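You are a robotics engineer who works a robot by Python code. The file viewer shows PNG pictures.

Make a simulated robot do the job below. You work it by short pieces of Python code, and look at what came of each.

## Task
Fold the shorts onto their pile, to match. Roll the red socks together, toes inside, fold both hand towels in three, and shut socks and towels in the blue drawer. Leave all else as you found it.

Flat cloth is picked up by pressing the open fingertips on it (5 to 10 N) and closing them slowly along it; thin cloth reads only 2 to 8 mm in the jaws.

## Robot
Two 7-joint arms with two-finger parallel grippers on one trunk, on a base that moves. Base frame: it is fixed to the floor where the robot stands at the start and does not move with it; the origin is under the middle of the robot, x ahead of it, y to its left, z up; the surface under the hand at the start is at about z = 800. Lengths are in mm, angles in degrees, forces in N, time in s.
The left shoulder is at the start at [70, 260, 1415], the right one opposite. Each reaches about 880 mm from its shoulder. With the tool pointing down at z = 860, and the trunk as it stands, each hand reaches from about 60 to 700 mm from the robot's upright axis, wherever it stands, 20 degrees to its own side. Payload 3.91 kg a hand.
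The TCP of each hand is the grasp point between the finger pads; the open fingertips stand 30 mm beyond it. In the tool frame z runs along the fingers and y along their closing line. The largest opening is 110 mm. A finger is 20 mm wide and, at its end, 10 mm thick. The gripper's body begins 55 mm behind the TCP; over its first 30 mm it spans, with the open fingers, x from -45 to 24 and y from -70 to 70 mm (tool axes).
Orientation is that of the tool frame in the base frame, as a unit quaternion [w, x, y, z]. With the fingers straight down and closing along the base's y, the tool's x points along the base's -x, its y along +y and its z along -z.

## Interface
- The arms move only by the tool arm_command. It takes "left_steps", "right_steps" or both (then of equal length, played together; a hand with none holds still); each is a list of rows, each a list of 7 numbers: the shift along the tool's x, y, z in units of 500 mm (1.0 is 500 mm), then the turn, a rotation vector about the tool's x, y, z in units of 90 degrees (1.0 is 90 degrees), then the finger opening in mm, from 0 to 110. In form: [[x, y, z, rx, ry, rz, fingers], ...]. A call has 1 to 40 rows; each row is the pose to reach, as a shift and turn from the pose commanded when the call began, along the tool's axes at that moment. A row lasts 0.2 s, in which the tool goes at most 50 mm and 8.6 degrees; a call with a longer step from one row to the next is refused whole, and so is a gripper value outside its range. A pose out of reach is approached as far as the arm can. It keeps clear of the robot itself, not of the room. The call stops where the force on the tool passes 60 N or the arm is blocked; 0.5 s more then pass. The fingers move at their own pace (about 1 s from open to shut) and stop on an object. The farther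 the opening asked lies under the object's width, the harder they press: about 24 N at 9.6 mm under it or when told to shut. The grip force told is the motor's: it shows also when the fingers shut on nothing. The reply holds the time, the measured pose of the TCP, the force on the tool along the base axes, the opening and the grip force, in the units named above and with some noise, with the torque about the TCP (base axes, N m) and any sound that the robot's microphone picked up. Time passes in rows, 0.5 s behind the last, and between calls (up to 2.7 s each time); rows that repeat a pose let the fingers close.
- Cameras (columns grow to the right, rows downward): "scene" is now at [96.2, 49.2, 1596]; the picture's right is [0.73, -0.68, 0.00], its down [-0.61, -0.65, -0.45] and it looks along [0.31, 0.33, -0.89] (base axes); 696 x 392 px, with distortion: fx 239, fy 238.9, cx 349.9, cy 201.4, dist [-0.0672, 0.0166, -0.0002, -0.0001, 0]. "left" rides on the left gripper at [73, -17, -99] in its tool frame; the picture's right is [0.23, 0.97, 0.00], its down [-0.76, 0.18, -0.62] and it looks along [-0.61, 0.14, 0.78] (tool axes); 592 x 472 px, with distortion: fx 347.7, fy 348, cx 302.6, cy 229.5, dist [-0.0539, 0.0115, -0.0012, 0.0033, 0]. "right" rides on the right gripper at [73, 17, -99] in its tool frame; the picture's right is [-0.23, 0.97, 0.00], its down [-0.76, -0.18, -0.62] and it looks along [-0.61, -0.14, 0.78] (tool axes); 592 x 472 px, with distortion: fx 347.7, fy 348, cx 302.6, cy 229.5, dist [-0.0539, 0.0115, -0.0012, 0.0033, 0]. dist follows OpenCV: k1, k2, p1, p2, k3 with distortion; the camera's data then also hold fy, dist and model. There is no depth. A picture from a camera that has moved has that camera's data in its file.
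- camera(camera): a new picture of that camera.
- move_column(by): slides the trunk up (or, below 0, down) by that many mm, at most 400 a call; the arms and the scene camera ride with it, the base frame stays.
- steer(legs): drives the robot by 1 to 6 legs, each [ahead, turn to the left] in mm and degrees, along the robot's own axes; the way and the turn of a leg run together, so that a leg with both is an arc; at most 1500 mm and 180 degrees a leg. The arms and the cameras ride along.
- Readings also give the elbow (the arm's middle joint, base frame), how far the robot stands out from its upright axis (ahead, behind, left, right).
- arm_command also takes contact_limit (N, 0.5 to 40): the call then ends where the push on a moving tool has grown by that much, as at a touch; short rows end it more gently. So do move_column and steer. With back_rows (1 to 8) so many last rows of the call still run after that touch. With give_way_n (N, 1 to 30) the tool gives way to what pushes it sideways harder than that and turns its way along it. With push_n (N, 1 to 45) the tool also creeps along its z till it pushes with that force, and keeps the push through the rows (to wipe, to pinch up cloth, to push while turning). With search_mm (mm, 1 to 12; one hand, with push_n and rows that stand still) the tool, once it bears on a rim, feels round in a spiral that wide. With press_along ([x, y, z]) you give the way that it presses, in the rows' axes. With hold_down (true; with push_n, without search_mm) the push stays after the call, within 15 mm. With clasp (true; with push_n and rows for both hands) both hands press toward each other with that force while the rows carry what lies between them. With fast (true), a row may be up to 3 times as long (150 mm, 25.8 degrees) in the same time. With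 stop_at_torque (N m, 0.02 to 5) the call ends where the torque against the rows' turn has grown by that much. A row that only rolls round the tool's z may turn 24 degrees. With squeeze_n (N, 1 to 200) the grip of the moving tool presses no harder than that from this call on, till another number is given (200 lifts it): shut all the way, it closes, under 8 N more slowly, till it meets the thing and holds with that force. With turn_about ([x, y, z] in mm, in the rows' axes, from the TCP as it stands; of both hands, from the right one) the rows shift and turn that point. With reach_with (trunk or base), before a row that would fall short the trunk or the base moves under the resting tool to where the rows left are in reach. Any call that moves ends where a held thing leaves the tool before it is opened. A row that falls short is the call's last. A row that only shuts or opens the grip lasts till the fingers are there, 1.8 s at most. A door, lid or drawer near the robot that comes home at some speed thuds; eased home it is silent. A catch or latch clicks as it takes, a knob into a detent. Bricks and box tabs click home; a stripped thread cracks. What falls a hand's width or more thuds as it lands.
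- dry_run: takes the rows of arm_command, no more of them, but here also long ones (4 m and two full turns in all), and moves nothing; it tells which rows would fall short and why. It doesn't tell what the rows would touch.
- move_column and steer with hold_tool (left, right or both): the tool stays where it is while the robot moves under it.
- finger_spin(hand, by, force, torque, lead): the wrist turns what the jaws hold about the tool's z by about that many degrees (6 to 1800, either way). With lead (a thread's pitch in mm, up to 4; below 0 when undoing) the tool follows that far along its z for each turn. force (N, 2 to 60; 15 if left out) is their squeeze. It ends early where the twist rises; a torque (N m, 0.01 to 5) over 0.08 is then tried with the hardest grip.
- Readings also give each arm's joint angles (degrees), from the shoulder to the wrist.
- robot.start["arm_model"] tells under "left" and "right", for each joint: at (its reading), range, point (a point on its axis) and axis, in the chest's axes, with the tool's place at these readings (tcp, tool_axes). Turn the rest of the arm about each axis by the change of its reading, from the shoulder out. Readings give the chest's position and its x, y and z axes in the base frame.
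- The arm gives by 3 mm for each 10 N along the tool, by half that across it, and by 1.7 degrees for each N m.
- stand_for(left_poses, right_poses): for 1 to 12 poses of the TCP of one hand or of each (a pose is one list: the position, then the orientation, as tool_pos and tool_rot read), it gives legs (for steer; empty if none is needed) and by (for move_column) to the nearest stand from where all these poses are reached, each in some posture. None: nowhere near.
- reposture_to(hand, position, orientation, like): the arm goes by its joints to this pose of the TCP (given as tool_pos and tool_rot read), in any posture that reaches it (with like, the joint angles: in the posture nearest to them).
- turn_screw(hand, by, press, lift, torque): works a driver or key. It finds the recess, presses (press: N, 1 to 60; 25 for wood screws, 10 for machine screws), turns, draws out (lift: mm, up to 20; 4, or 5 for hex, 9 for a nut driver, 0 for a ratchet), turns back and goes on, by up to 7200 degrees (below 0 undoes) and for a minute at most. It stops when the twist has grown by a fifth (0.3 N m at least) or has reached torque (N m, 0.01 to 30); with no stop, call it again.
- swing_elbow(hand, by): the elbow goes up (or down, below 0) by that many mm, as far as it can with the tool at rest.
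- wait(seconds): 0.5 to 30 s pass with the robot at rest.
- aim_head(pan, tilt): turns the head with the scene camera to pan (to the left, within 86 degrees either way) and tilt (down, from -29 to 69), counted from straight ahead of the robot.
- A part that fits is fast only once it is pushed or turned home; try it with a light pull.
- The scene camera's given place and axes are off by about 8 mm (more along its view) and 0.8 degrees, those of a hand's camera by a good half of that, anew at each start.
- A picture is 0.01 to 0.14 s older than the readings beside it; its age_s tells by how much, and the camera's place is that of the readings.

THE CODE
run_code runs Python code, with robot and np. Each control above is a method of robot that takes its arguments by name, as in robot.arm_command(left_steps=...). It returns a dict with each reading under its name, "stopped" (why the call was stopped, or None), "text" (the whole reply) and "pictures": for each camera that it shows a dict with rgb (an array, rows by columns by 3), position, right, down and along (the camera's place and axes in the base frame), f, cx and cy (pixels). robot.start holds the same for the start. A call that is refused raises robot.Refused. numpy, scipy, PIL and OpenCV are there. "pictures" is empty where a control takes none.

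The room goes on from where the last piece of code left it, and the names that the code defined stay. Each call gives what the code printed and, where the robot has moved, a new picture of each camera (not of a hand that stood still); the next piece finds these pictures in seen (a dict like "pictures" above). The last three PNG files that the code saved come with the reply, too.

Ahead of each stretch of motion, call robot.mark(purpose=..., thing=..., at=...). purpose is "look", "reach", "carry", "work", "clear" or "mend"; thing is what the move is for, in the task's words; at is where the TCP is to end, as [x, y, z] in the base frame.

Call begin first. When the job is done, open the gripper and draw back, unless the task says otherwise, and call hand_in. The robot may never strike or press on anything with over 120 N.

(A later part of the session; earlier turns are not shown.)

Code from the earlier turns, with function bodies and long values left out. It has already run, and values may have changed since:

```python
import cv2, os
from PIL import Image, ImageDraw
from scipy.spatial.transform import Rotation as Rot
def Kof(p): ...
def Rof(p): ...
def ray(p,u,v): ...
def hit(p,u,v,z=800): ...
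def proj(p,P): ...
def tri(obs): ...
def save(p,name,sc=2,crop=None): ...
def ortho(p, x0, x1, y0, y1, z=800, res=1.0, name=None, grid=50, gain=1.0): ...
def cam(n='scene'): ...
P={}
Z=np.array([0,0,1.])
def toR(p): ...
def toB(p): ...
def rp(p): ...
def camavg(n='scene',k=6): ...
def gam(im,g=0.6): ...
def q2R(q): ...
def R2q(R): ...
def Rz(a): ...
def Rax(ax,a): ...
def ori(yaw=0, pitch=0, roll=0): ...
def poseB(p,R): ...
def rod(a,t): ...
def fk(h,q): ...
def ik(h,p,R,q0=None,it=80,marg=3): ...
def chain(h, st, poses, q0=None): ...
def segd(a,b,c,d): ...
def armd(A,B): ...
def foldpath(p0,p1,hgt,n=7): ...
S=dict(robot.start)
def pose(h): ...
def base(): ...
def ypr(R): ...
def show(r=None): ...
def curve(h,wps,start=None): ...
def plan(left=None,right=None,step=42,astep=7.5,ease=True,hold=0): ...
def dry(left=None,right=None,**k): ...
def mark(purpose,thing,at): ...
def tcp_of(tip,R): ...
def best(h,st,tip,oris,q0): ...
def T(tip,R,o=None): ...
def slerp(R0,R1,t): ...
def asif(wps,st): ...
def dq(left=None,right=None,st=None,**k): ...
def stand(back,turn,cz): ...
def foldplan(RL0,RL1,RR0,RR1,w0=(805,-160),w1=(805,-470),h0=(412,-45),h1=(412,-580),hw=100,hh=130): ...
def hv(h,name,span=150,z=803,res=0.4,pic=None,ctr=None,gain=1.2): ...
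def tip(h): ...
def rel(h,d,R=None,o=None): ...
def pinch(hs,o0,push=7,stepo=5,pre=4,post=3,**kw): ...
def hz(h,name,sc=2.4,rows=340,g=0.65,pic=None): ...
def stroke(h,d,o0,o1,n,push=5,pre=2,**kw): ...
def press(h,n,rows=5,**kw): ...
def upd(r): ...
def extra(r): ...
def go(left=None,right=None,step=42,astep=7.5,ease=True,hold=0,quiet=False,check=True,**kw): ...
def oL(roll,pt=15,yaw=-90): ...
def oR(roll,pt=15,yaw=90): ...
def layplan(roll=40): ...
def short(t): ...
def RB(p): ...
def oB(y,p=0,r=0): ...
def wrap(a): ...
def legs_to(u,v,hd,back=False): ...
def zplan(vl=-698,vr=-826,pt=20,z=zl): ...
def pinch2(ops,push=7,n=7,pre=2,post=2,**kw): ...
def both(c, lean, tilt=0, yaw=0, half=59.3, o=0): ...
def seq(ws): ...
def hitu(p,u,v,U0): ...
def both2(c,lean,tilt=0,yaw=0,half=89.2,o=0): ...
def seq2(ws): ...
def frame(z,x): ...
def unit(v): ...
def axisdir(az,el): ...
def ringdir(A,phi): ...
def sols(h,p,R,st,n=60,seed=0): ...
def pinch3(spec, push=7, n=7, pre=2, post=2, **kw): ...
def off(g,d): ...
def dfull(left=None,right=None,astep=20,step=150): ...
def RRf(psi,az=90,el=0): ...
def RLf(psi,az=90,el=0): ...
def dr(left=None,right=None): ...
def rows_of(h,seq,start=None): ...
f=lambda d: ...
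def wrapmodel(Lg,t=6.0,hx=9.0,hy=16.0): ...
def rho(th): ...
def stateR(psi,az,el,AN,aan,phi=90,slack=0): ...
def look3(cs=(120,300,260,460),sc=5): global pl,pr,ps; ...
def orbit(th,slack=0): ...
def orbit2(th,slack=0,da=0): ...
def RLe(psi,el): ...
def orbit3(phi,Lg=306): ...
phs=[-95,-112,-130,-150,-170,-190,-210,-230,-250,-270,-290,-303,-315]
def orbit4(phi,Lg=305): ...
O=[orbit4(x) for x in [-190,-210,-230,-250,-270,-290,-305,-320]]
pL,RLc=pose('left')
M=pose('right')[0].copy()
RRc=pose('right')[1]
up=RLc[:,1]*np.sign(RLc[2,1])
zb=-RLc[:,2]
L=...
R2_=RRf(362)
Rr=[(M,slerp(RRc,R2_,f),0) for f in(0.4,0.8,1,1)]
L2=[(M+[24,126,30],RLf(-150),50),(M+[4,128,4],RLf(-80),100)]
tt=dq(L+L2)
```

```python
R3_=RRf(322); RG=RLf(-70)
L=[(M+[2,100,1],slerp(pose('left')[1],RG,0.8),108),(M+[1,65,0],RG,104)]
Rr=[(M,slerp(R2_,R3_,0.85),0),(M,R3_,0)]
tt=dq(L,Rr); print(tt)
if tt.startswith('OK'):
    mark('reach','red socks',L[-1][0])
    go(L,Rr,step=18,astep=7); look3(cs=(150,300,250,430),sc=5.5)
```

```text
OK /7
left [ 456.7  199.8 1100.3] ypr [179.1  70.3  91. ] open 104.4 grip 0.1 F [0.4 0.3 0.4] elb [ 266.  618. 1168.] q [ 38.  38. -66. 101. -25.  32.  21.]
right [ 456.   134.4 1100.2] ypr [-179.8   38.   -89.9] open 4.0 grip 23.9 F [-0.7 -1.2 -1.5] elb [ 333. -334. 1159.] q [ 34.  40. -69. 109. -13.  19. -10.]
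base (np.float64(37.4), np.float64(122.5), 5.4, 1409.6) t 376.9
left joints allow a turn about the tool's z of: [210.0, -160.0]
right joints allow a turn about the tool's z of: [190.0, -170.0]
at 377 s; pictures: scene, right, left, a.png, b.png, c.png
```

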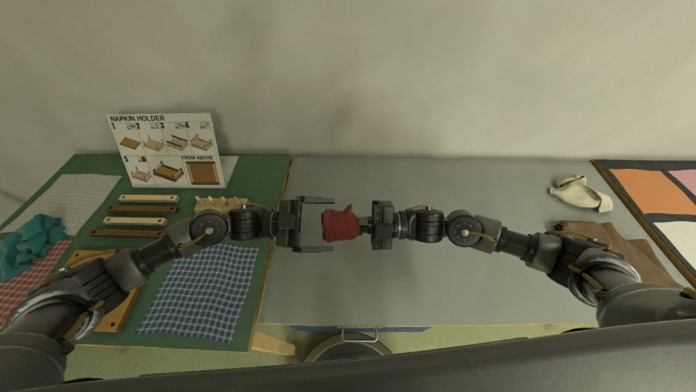

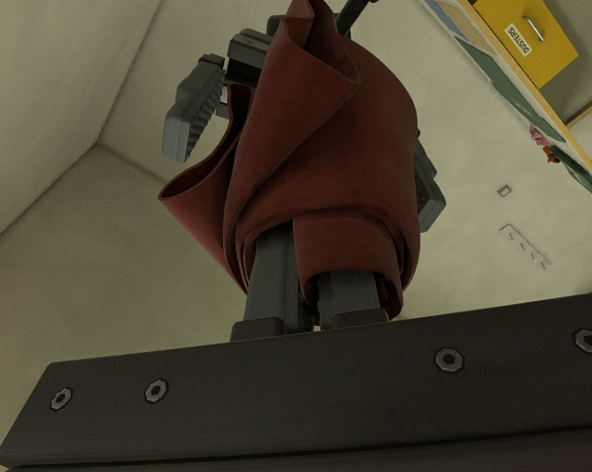

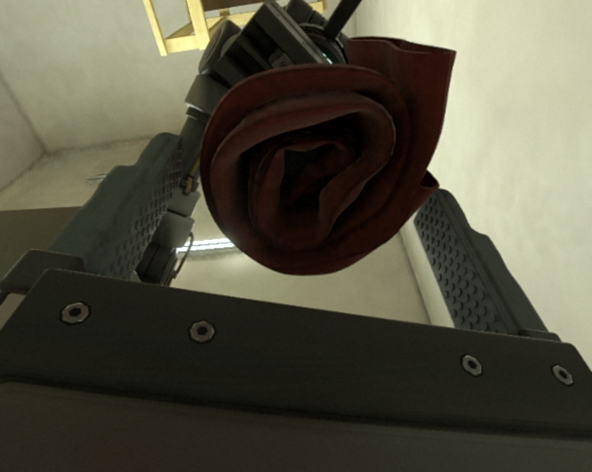

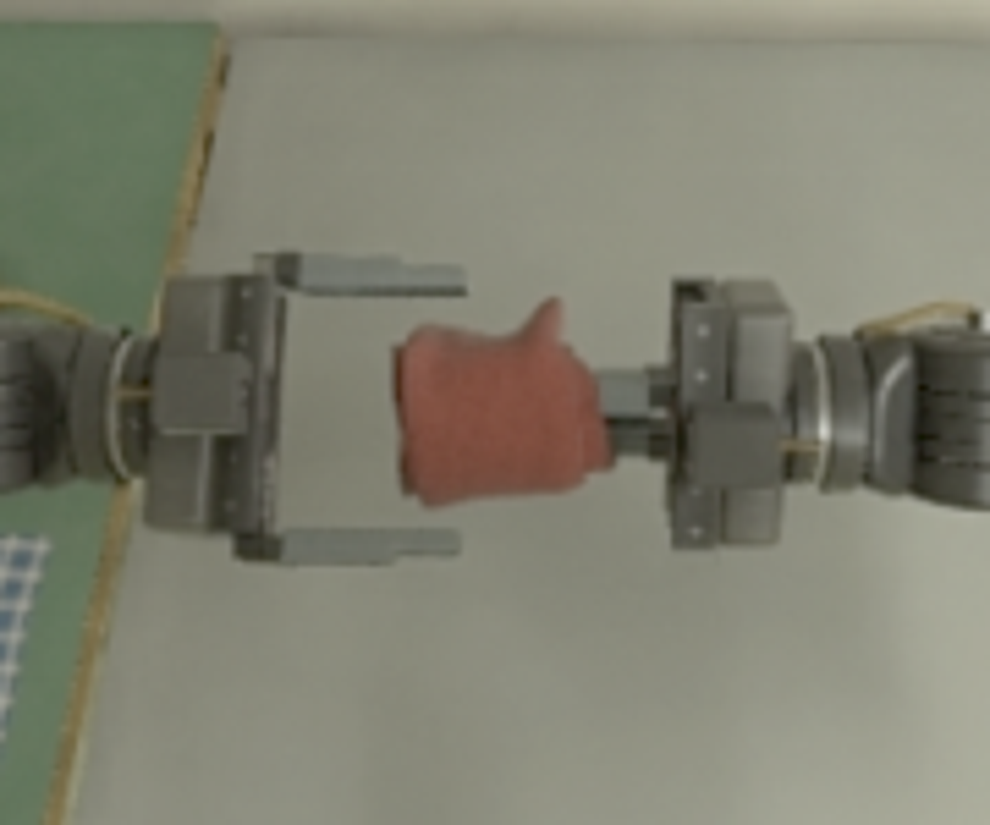

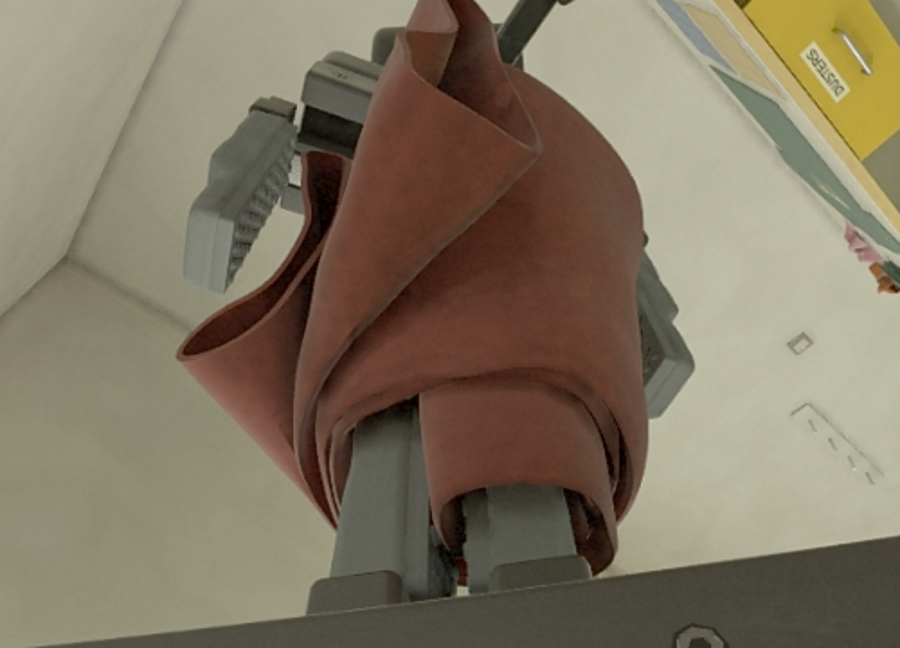

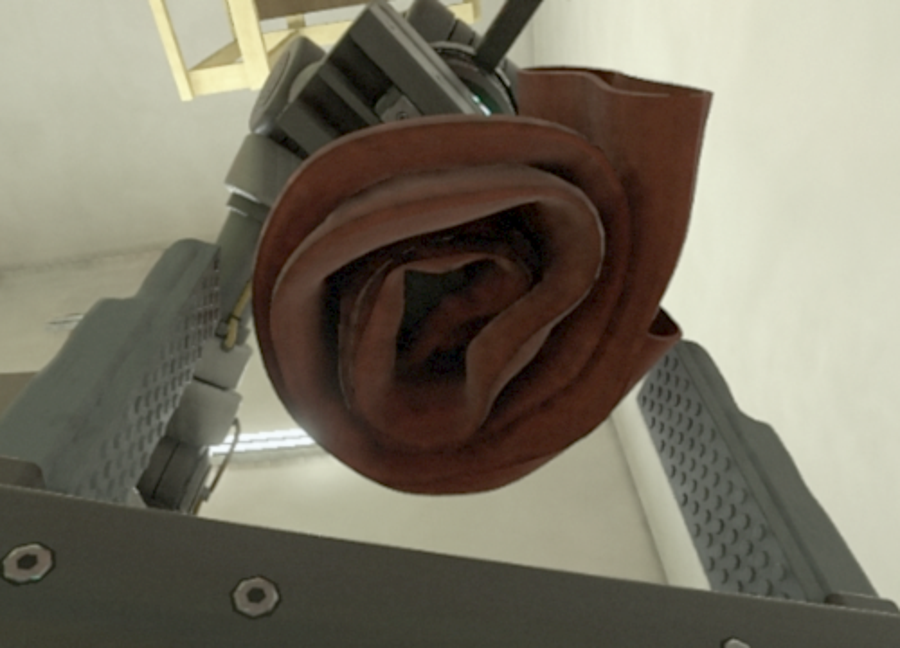

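```python
show()
pG,RG=pose('left'); R4_=RRf(306); Rn=pose('right')[1]
mark('work','red socks',pG)
ops=[96,84,70,56,44,32,20,10,0,0,0]
Ls=[(pG+[0,-1,0],RG,o) for o in ops]
Rs=[(M,slerp(Rn,R4_,min(1,(k+1)/3)),0) for k in range(len(ops))]
r=upd(robot.arm_command(left_steps=rows_of('left',Ls),right_steps=rows_of('right',Rs),squeeze_n=14)); S['left_cmd_open']=0; show(r)
look3(cs=(150,300,250,430),sc=5.5)
```

```text
left [ 456.7  199.8 1100.3] ypr [179.1  70.3  91. ] open 104.4 grip 0.1 F [0.4 0.3 0.4] elb [ 266.  618. 1168.] q [ 38.  38. -66. 101. -25.  32.  21.]
right [ 456.   134.4 1100.2] ypr [-179.8   38.   -89.9] open 4.0 grip 23.9 F [-0.7 -1.2 -1.5] elb [ 333. -334. 1159.] q [ 34.  40. -69. 109. -13.  19. -10.]
base (np.float64(37.4), np.float64(122.5), 5.4, 1409.6) t 376.9
left [ 456.8  202.  1100.2] ypr [179.9  69.7  90.3] open 22.5 grip 11.3 F [-1.   8.5  0.7] elb [ 265.  620. 1170.] q [ 38.  38. -66. 101. -25.  32.  20.]
right [ 456.4  132.1 1099.3] ypr [179.4  54.2 -89.7] open 4.1 grip 14.9 F [ 0.2 -9.7 -1.9] elb [ 327. -334. 1155.] q [ 32.  40. -66. 109. -15.  18.   6.]
base (np.float64(37.5), np.float64(122.5), 5.4, 1409.6) t 386.2
left_mean force: [-2.18, 3.55, 0.35]
right_mean force: [1.87, -4.69, -1.32]
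left joints allow a turn about the tool's z of: [210.0, -160.0]
right joints allow a turn about the tool's z of: [170.0, -180.0]
at 389 s; pictures: scene, right, left, a.png, b.png, c.png
```

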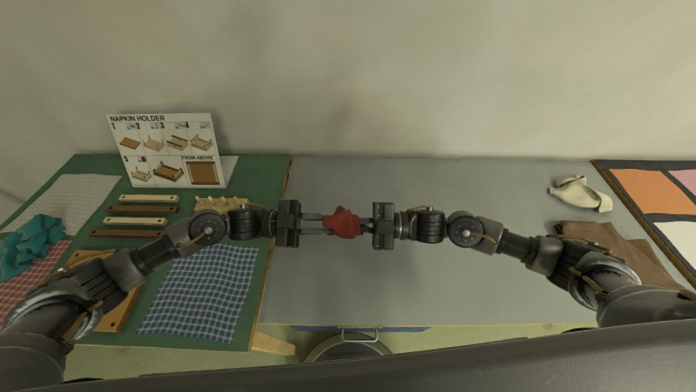

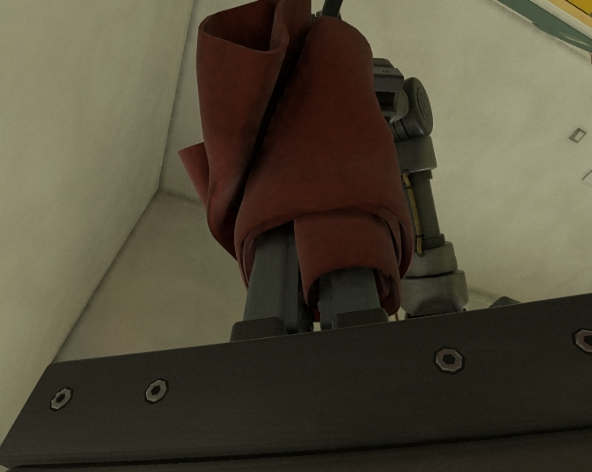

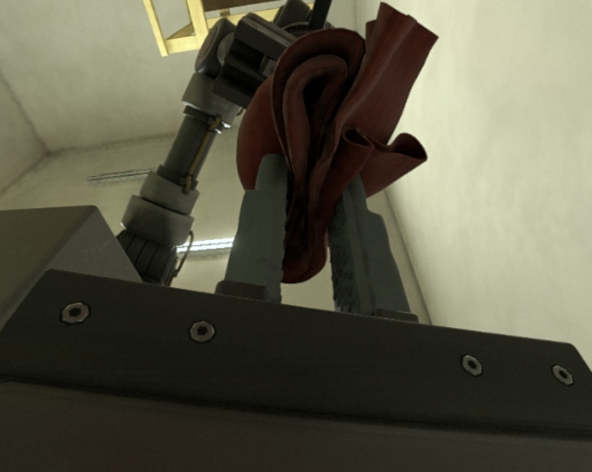

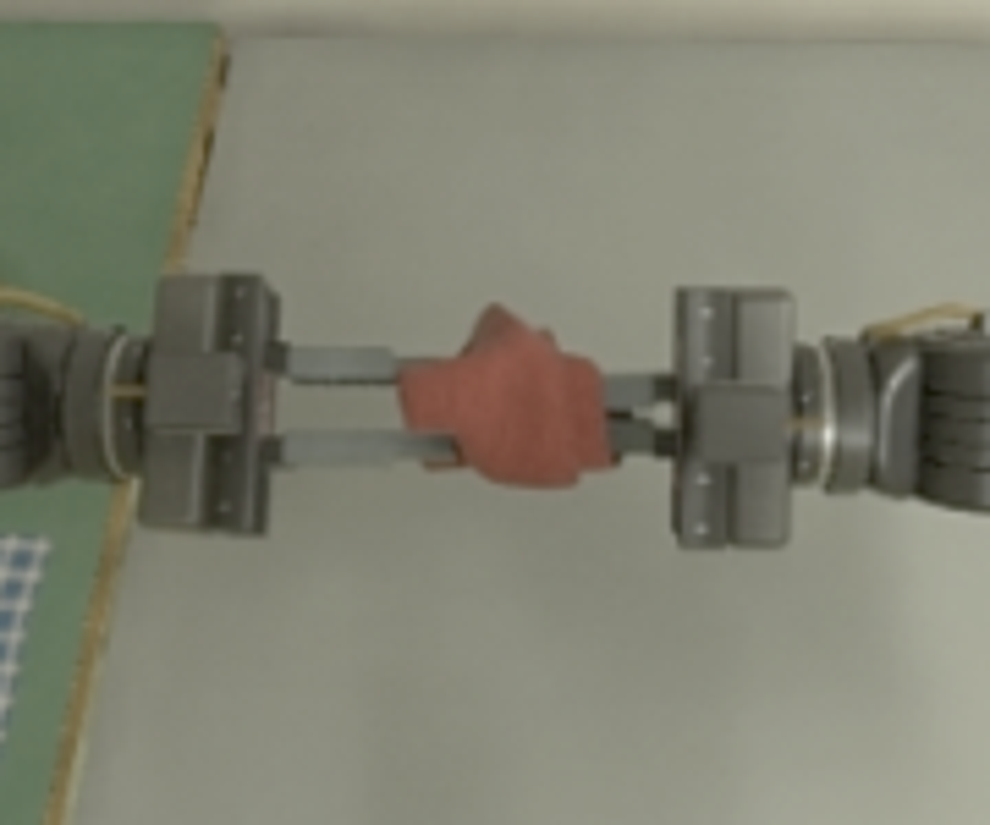

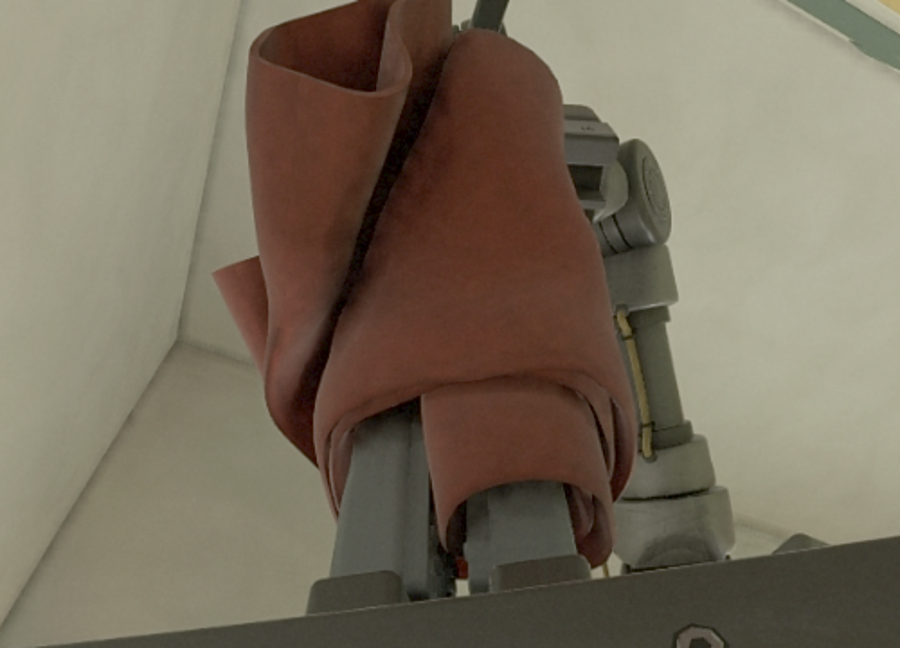

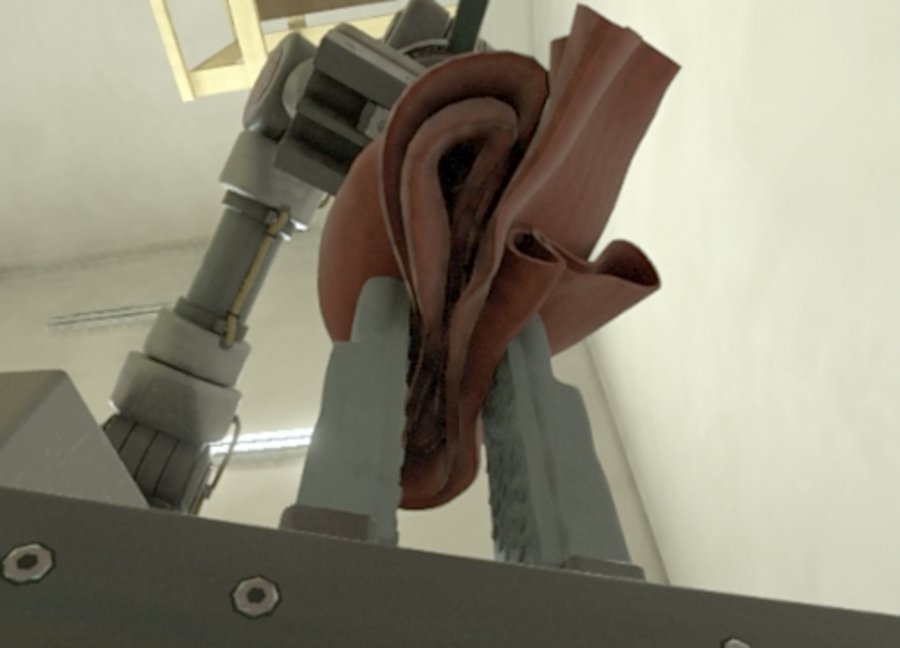

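```python
pR,Rn=pose('right')
mark('clear','red socks',pR+[0,-90,0])
Rs=[(pR+[0,-d,0],Rn,o) for d,o in((1,9),(2,9),(3,9),(5,9),(10,9),(17,9),(25,9),(33,9),(36,9))]
r=upd(robot.arm_command(right_steps=rows_of('right',Rs))); S['right_cmd_open']=9; show(r)
look3(cs=(150,300,250,430),sc=5.5)
```

```text
left [ 456.3  197.8 1100.3] ypr [-179.9   70.1   90.1] open 12.6 grip 13.1 F [-0.1 -2.1  0.4] elb [ 267.  619. 1170.] q [ 38.  38. -68. 102. -24.  31.  21.]
right [ 455.3   99.6 1099.5] ypr [-180.    54.4  -90.5] open 7.9 grip 0.1 F [-0.3  1.2 -1.1] elb [ 318. -360. 1170.] q [ 32.  45. -67. 110. -13.  22.   6.]
base (np.float64(37.5), np.float64(122.5), 5.4, 1409.0) t 392.1
right joints allow a turn about the tool's z of: [170.0, -180.0]
at 392 s; pictures: scene, right, left, a.png, b.png, c.png
```

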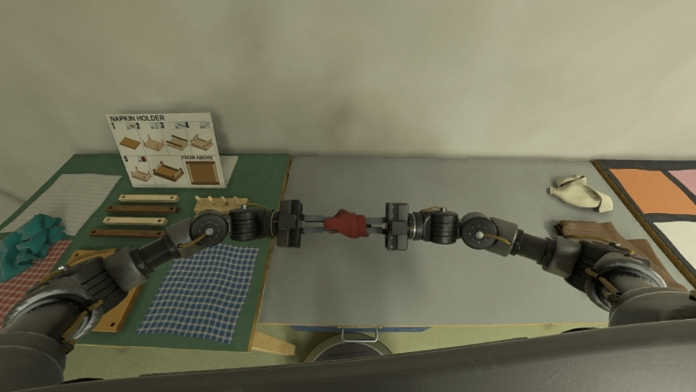

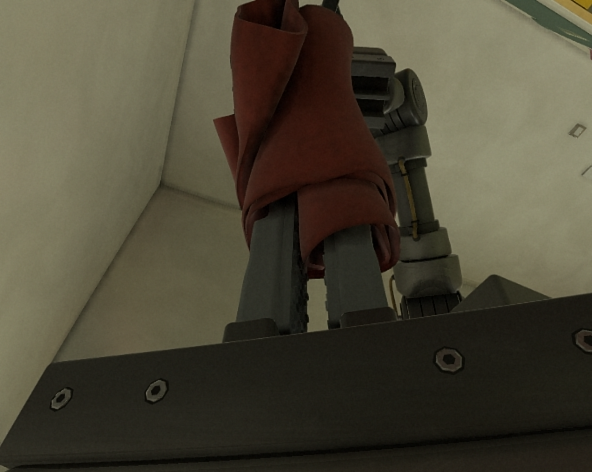

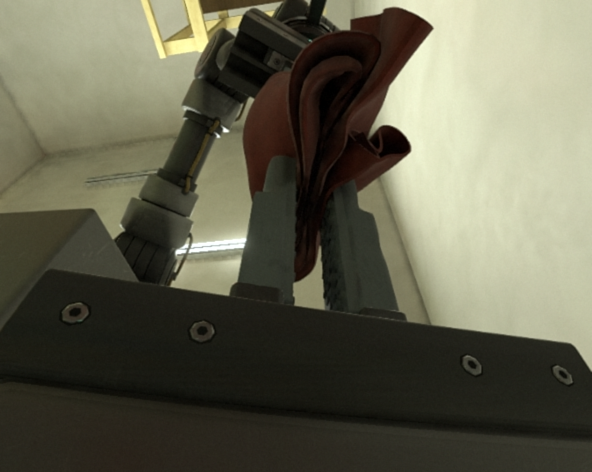

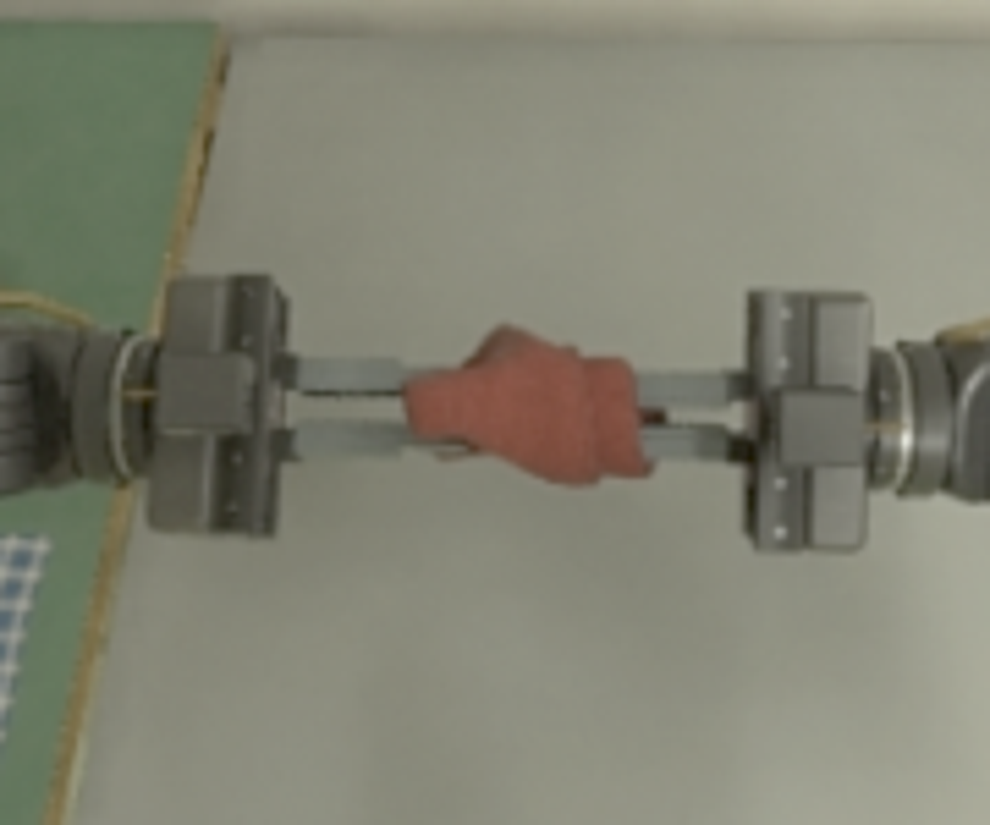

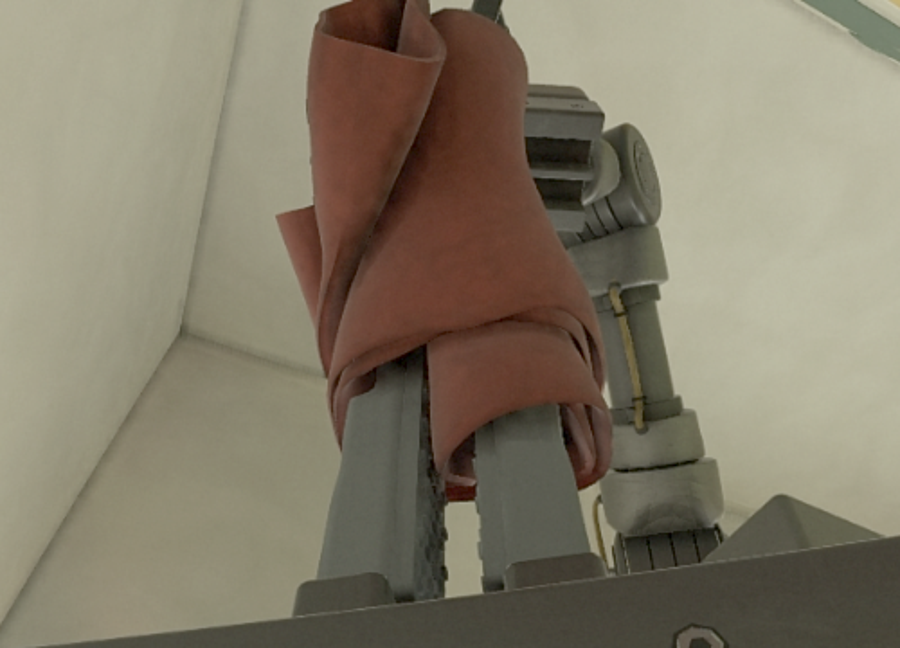

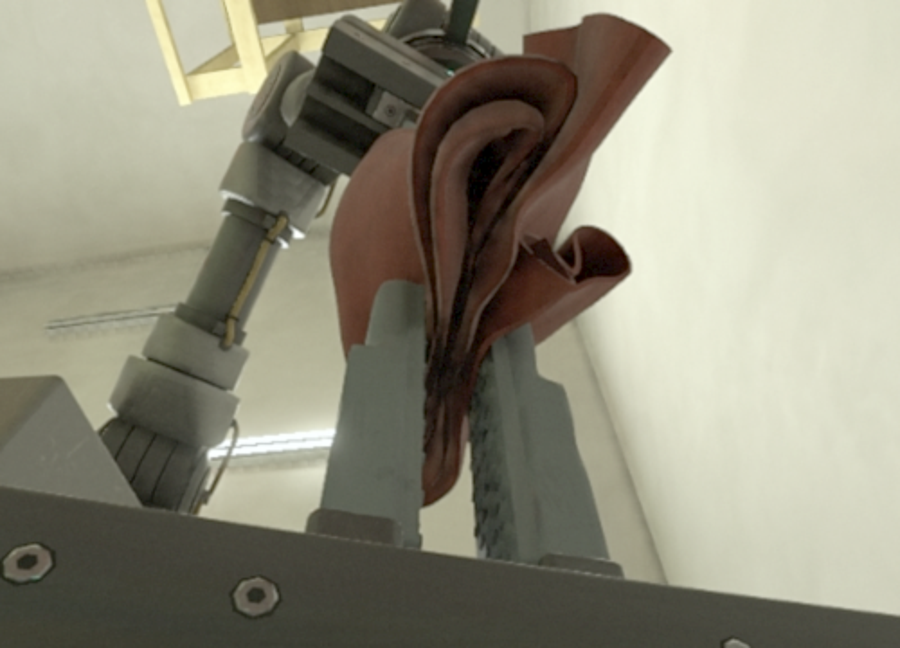

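```python
p1,Rn=pose('right')
Rs=[(p1+[0,-d,0],Rn,9) for d in(5,12,20,29,38,48,58,70,82,90)]
r=upd(robot.arm_command(right_steps=rows_of('right',Rs))); show(r)
look3(cs=(150,300,250,430),sc=5.5)
```

```text
left [ 456.2  198.6 1100.4] ypr [-179.8   70.1   90.2] open 12.6 grip 13.0 F [-0.1 -0.1  0.4] elb [ 267.  620. 1170.] q [ 38.  38. -68. 102. -24.  31.  21.]
right [ 455.7    8.7 1099.8] ypr [179.9  54.2 -90.4] open 8.2 grip 0.1 F [-0.5 -1.1 -1.3] elb [ 285. -416. 1210.] q [ 28.  56. -64. 110. -12.  34.   7.]
base (np.float64(37.5), np.float64(122.5), 5.4, 1409.1) t 394.6
right joints allow a turn about the tool's z of: [170.0, -180.0]
at 395 s; pictures: scene, right, a.png, b.png, c.png
```

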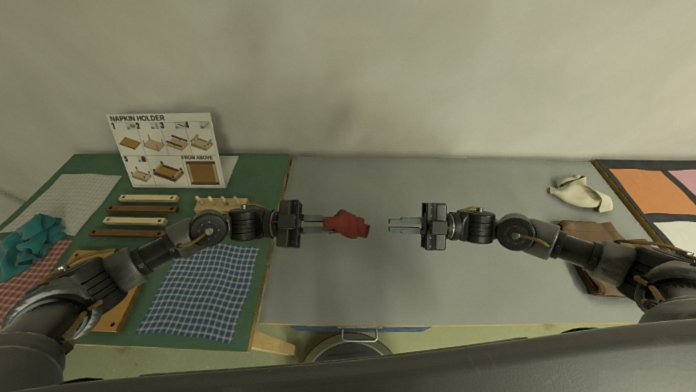

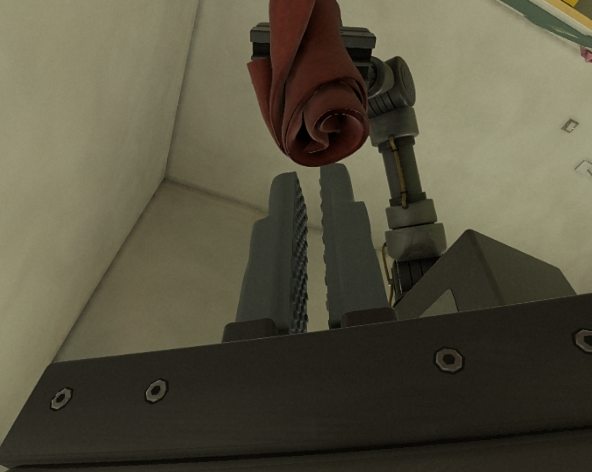

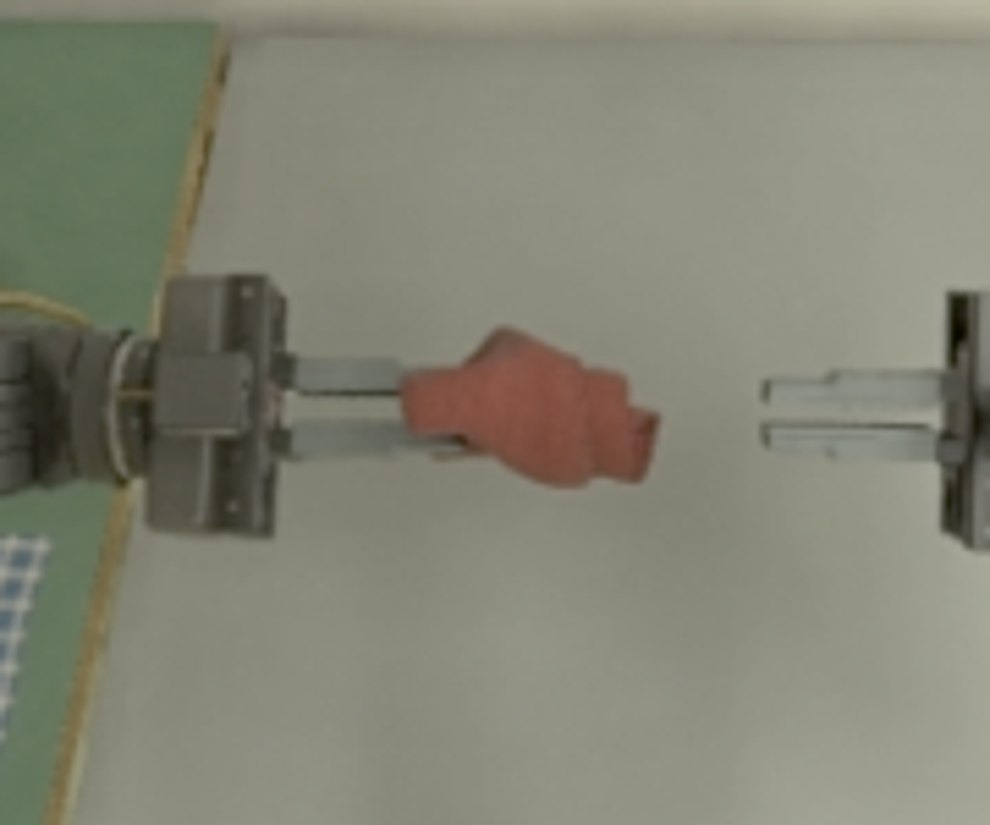

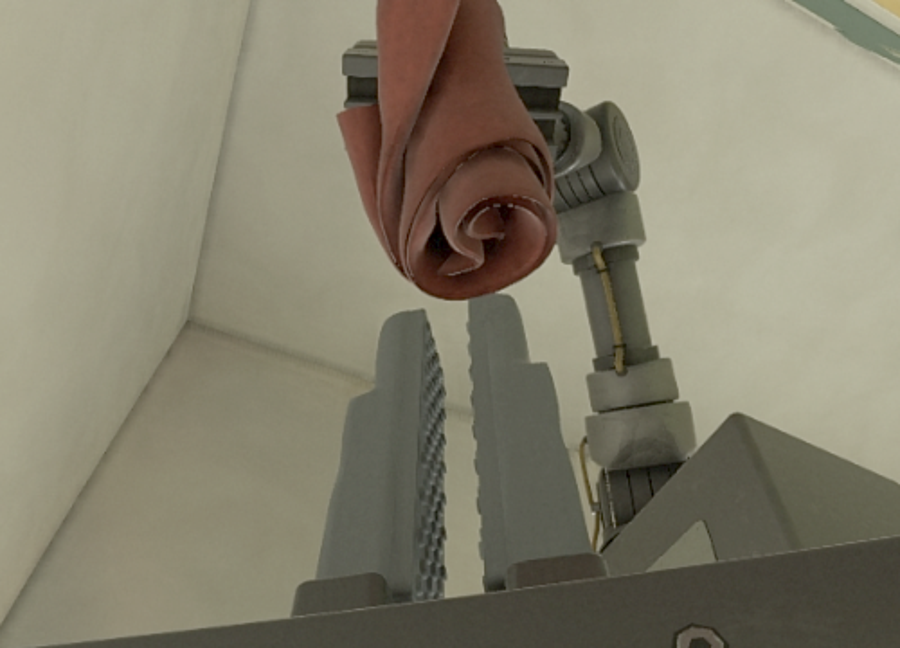

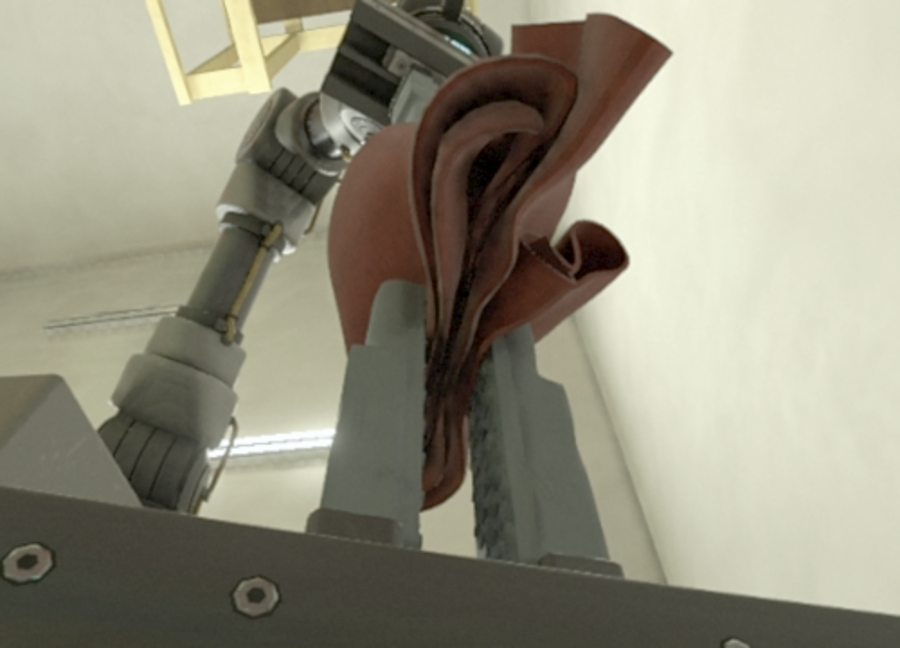

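```python
P['s20']=camavg('scene',6)
ims=[];offs={}
for k in('s20','s14','s10','s4','l9'):
    p=rp(P[k]); c=proj(p,np.array([[230,100,700.]]))[0]; print(k,np.round(p['position']),c.round())
    x0,y0=int(c[0])-45,int(c[1])-35
    H_,W_=p['rgb'].shape[:2]; x0=max(0,min(W_-90,x0)); y0=max(0,min(H_-70,y0)); offs[k]=(x0,y0)
    ims.append(cv2.resize(gam(p['rgb'],0.7)[y0:y0+70,x0:x0+90],(540,420),interpolation=cv2.INTER_CUBIC))
ims.append(np.zeros_like(ims[0]))
Image.fromarray(np.vstack([np.hstack(ims[0:2]),np.hstack(ims[2:4]),np.hstack(ims[4:6])])).save('a.png'); print(offs)
```

```text
s20 [ 167.  128. 1601.] [359. 342.]
s14 [ 167.  128. 1601.] [358. 342.]
s10 [  63. -414. 1625.] [351. 286.]
s4 [ 109.  -60. 1603.] [290. 342.]
l9 [-142.  -81.  995.] [425. 233.]
{'s20': (313, 306), 's14': (313, 306), 's10': (306, 250), 's4': (244, 306), 'l9': (380, 198)}
at 395 s; pictures: a.png
```

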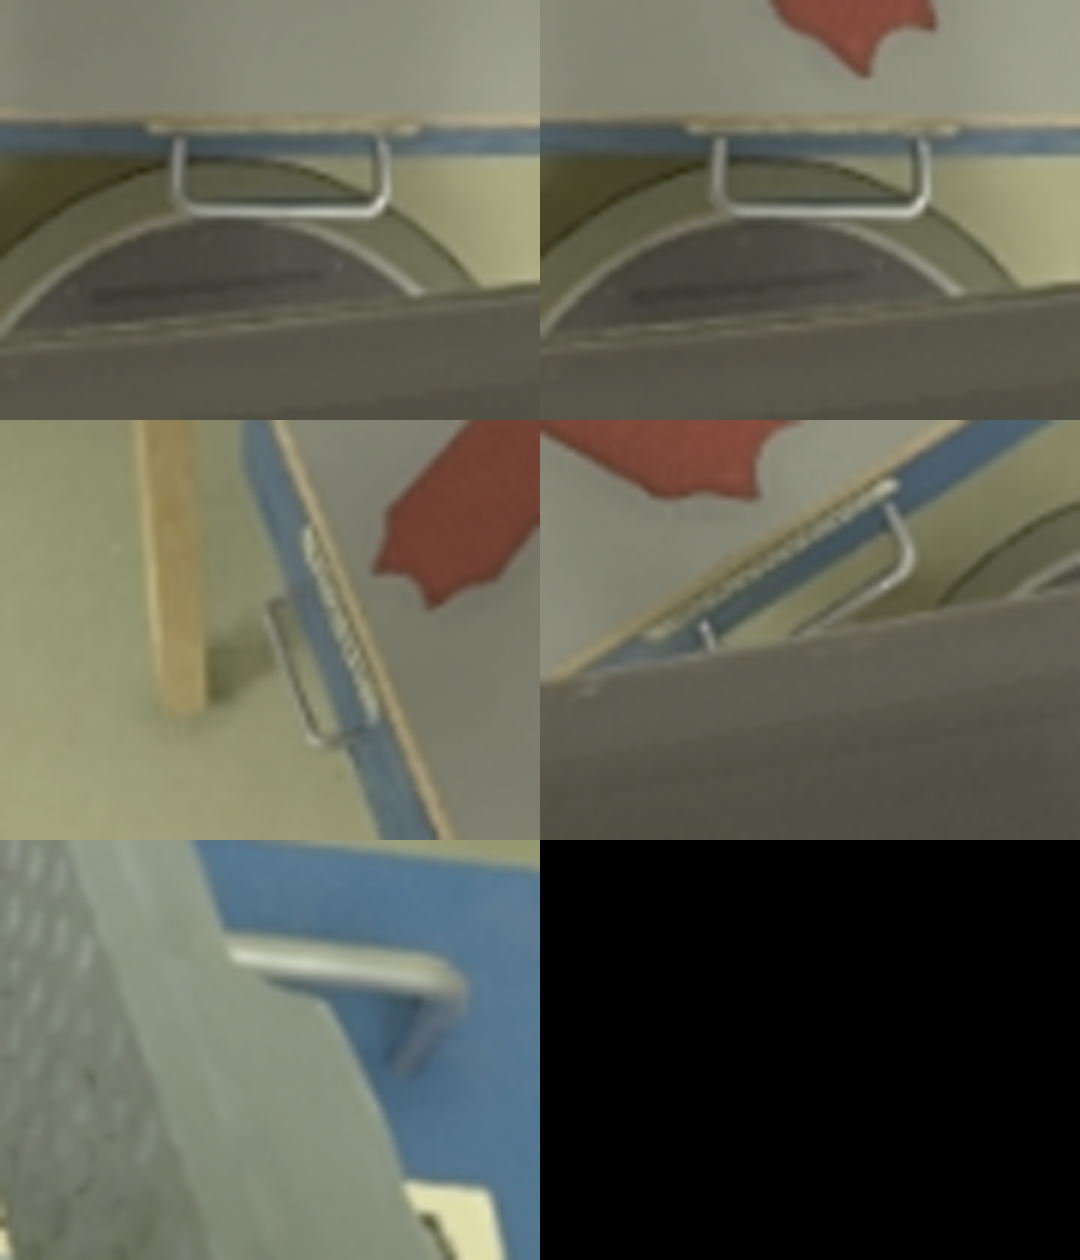

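```python
def px(k,x,y,tile):
    return (rp(P[k]),offs[k][0]+(x-540*tile[0])/6-.5,offs[k][1]+(y-420*tile[1])/6-.5)
print('left corner',tri([px('s20',180,210,(0,0)),px('s10',266,608,(0,1))]),tri([px('s20',180,210,(0,0)),px('l9',455,980,(0,2))]))
print('right corner',tri([px('s20',383,210,(0,0)),px('s10',315,742,(0,1))]),tri([px('s20',383,210,(0,0)),px('s10',315,742,(0,1)),px('s4',912,563,(1,1))]))
print('left root',tri([px('s20',180,140,(0,0)),px('l9',402,1068,(0,2))]))
def RH_(yaw,down,side=1):
    z=axisdir(yaw,-down); return frame(z,side*np.cross(Z,z))
RHd=RH_(15,30,1); print(RHd, np.degrees(Rot.from_matrix(pose('right')[1].T@RHd).as_rotvec()), np.degrees(Rot.from_matrix(pose('right')[1].T@RH_(15,30,-1)).as_rotvec()))
```

```text
left corner (array([239.3, 154.1, 648.7]), [2.278371066861631, 2.2783710668617108]) (array([236.4, 153.3, 664.7]), [0.8944160638435864, 0.8944160638435598])
right corner (array([238.7,  36.4, 659.2]), [1.7780924941646559, 1.77809249416457]) (array([239.3,  38.6, 658.2]), [2.960370782868013, 2.2512466291487887, 3.6695972970539246])
left root (array([272.9, 154.8, 665.1]), [0.22080883320603356, 0.22080883320603995])
[[-0.3  0.5  0.8]
 [ 1.   0.1  0.2]
 [-0.   0.9 -0.5]] [ 98.1 -13.1 120.1] [ 10.3  77.  -26.4]
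at 395 s; pictures: none, as the robot has not moved
```

```python
Hd=np.array([237,96,663.])
for st in((-360,100,0,1200),(-360,100,0,1280),(-300,100,0,1250),(-400,100,0,1200)):
  for yaw,down in((10,32),(20,40)):
    RHd=RH_(yaw,down,-1); g=Hd-14*RHd[:,2]
    W=[(g-110*RHd[:,2],RHd,36),(g,RHd,36)]+[(g-[d,0,0],RHd,0) for d in(150,300,380)]
    print(st,yaw,down,dq(None,W,st=st))
  for el in(45,60):
    A_=axisdir(90,el); Rp=frame(-A_,ringdir(A_,-70)); tp=np.array([60,190,640.])
    print('   L',el,dq([T(tp+[0,30,260],Rp,0),T(tp,Rp,0)],None,st=st))
```

```text
(-360, 100, 0, 1200) 10 32 right hand : row 24 (row 24: the arm would meet the robot's body; short by 14.0 mm and 0.0 degrees) /24
(-360, 100, 0, 1200) 20 40 OK /23
   L 45 OK /14
   L 60 OK /16
(-360, 100, 0, 1280) 10 32 right hand : row 24 (row 24: the arm would meet the robot's body; short by 15.0 mm and 0.0 degrees; the last pose is in reach with the trunk moved by -50.0 mm) /24
(-360, 100, 0, 1280) 20 40 OK /23
   L 45 OK /14
   L 60 OK /16
(-300, 100, 0, 1250) 10 32 right hand : row 22, 23, 24 (row 22: the arm would meet the robot's body; short by 10.0 mm and 0.0 degrees) /24
(-300, 100, 0, 1250) 20 40 right hand : row 22, 23 (row 22: the arm would meet the robot's body; short by 21.0 mm and 0.0 degrees) /23
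   L 45 OK /14
   L 60 OK /16
(-400, 100, 0, 1200) 10 32 OK /24
(-400, 100, 0, 1200) 20 40 OK /23
   L 45 OK /14
   L 60 OK /16
at 395 s; pictures: scene
```

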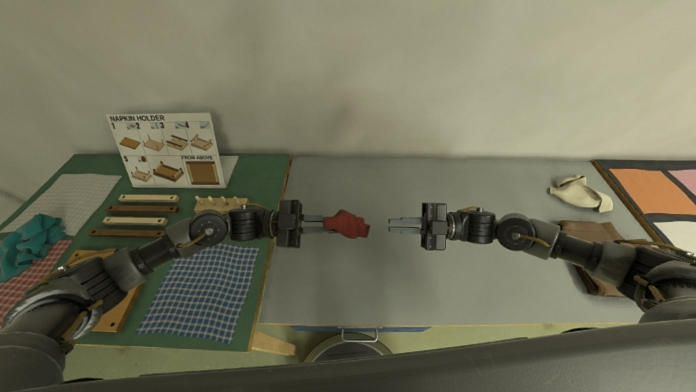

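```python
mark('reach','blue drawer',[225,92,672])
r=upd(robot.steer(legs=[[-398,-5.4]])); print(r['stopped'],base())
r=upd(robot.move_column(by=-180)); show(r)
P['s21']=camavg('scene',4); save(gam(P['s21']['rgb'],0.8),'a.png',2)
```

```text
None (np.float64(-357.9), np.float64(101.8), 0.3, 1409.1)
left [ 64.9 139.  921.4] ypr [174.8  70.1  90.1] open 12.6 grip 12.7 F [0.2 0.1 0.4] elb [-83. 577. 990.] q [ 38.  39. -68. 102. -24.  31.  22.]
right [ 46.3 -49.9 920.9] ypr [174.4  54.2 -90.4] open 8.2 grip 0.0 F [-0.8 -0.9 -1.2] elb [-164. -456. 1030.] q [ 29.  56. -64. 110. -12.  34.   7.]
base (np.float64(-357.7), np.float64(101.9), 0.3, 1228.3) t 400.9
at 402 s; pictures: scene, right, left, a.png
```

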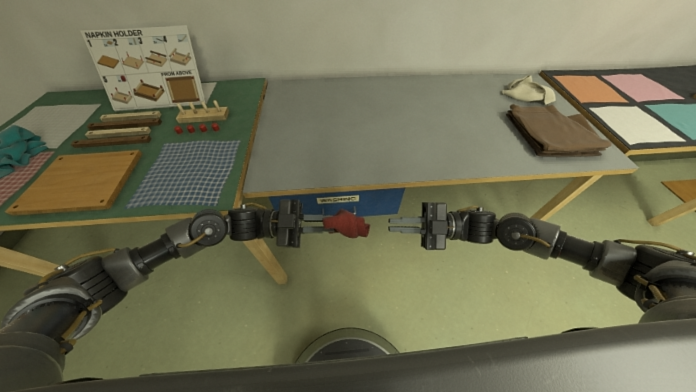

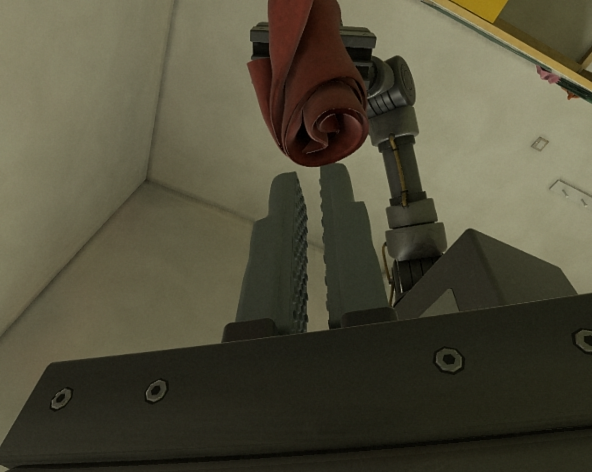

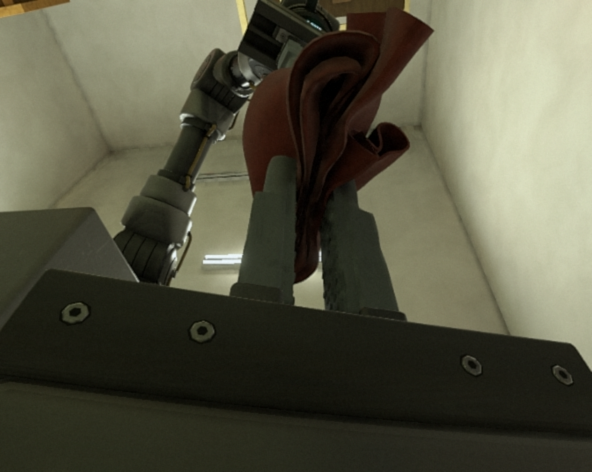

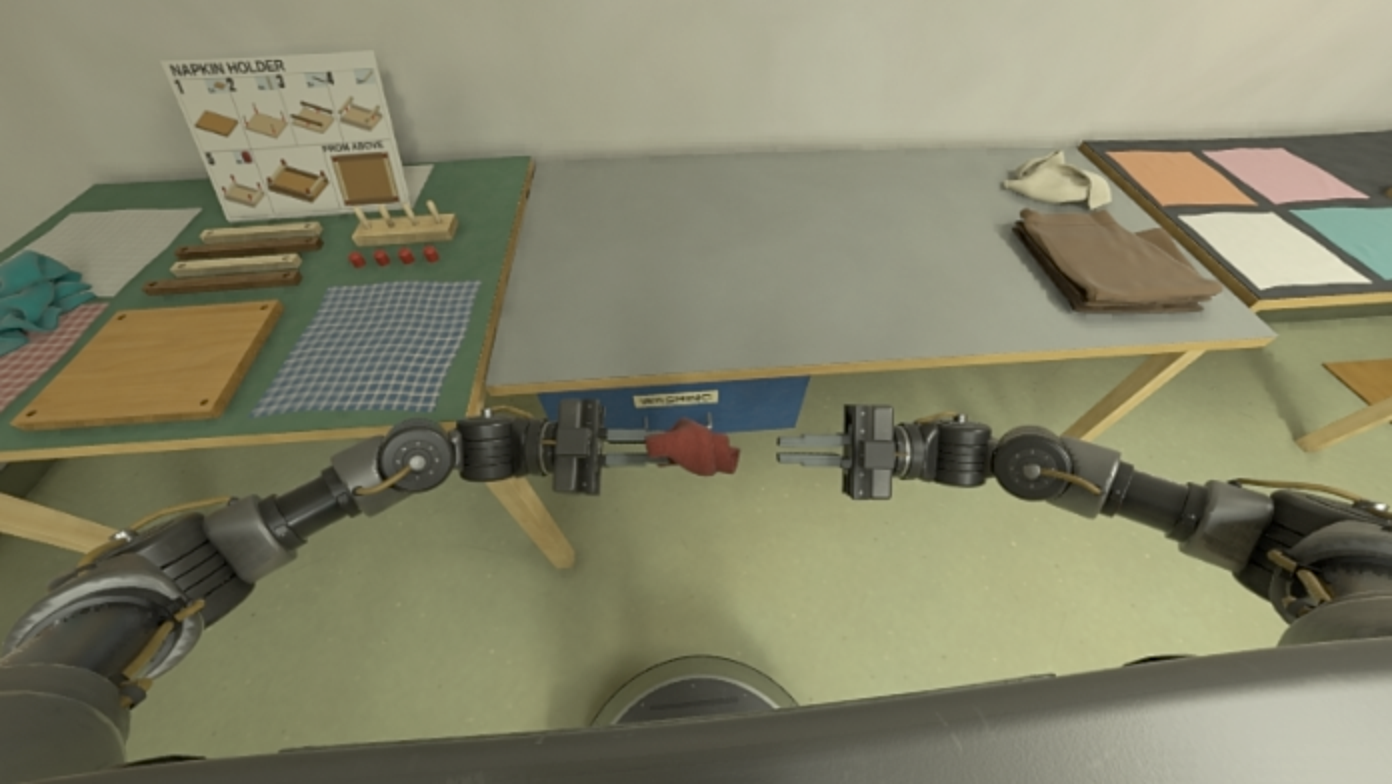

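```python
RHd=RH_(15,36,-1); g=Hd-14*RHd[:,2]
A_=axisdir(90,35); RpW=frame(-A_,ringdir(A_,-70))
pl0,Rl0=pose('left'); pr0,Rr0=pose('right')
L=[((pl0+[60,280,940])/2,slerp(Rl0,RpW,0.5),0),([60,280,940],RpW,0)]
Rr=[([90,0,820],slerp(Rr0,RHd,0.6),30),(g-75*RHd[:,2],RHd,40)]
tt=dq(L+[L[-1]],Rr+[(g,RHd,36)]); print(tt)
if tt.startswith('OK'):
    mark('reach','blue drawer',g)
    go(L,Rr,squeeze_n=14)
    pr=camavg('right',3); ps=camavg('scene',3); P['r22']=pr
    def overlay(pic,pts,name,sc=1.6,crop=None,g_=0.7):
        im=gam(pic['rgb'],g_); x0=y0=0
        if crop: y0,y1,x0,x1=crop; im=im[y0:y1,x0:x1]
        I=Image.fromarray(im).resize((int(im.shape[1]*sc),int(im.shape[0]*sc)),Image.BICUBIC); D=ImageDraw.Draw(I)
        for uv in proj(rp(pic),np.array(pts,float)):
            x,y=(uv[0]+.5-x0)*sc,(uv[1]+.5-y0)*sc; D.ellipse([x-3,y-3,x+3,y+3],outline='magenta',width=2)
        I.save(name)
    hp=[[237,38,663],[237,96,663],[237,154,663],[273,38,663],[273,154,663]]
    overlay(pr,hp,'a.png'); overlay(ps,hp,'b.png',sc=6,crop=(170,280,260,420))
```

```text
OK /14
left [ 60.5 280.1 938.6] ypr [-122.6   50.5   26.4] open 12.5 grip 12.6 F [-0.  -0.3  0.4] elb [-104.  672. 1107.] q [ 53.  59. -68. 120. -45.  12.  34.]
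right [167.4  78.  714.5] ypr [105.2  -0.  -53.9] open 39.2 grip 0.0 F [ 1.2 -1.4 -1. ] elb [-130. -217.  889.] q [ 24.  14. -76.  86.  33. -47. -54.]
base (np.float64(-357.8), np.float64(101.9), 0.3, 1229.2) t 404.6
left joints allow a turn about the tool's z of: [200.0, -140.0]
right joints allow a turn about the tool's z of: [130.0, -220.0]
at 405 s; pictures: scene, right, left, a.png, b.png
```

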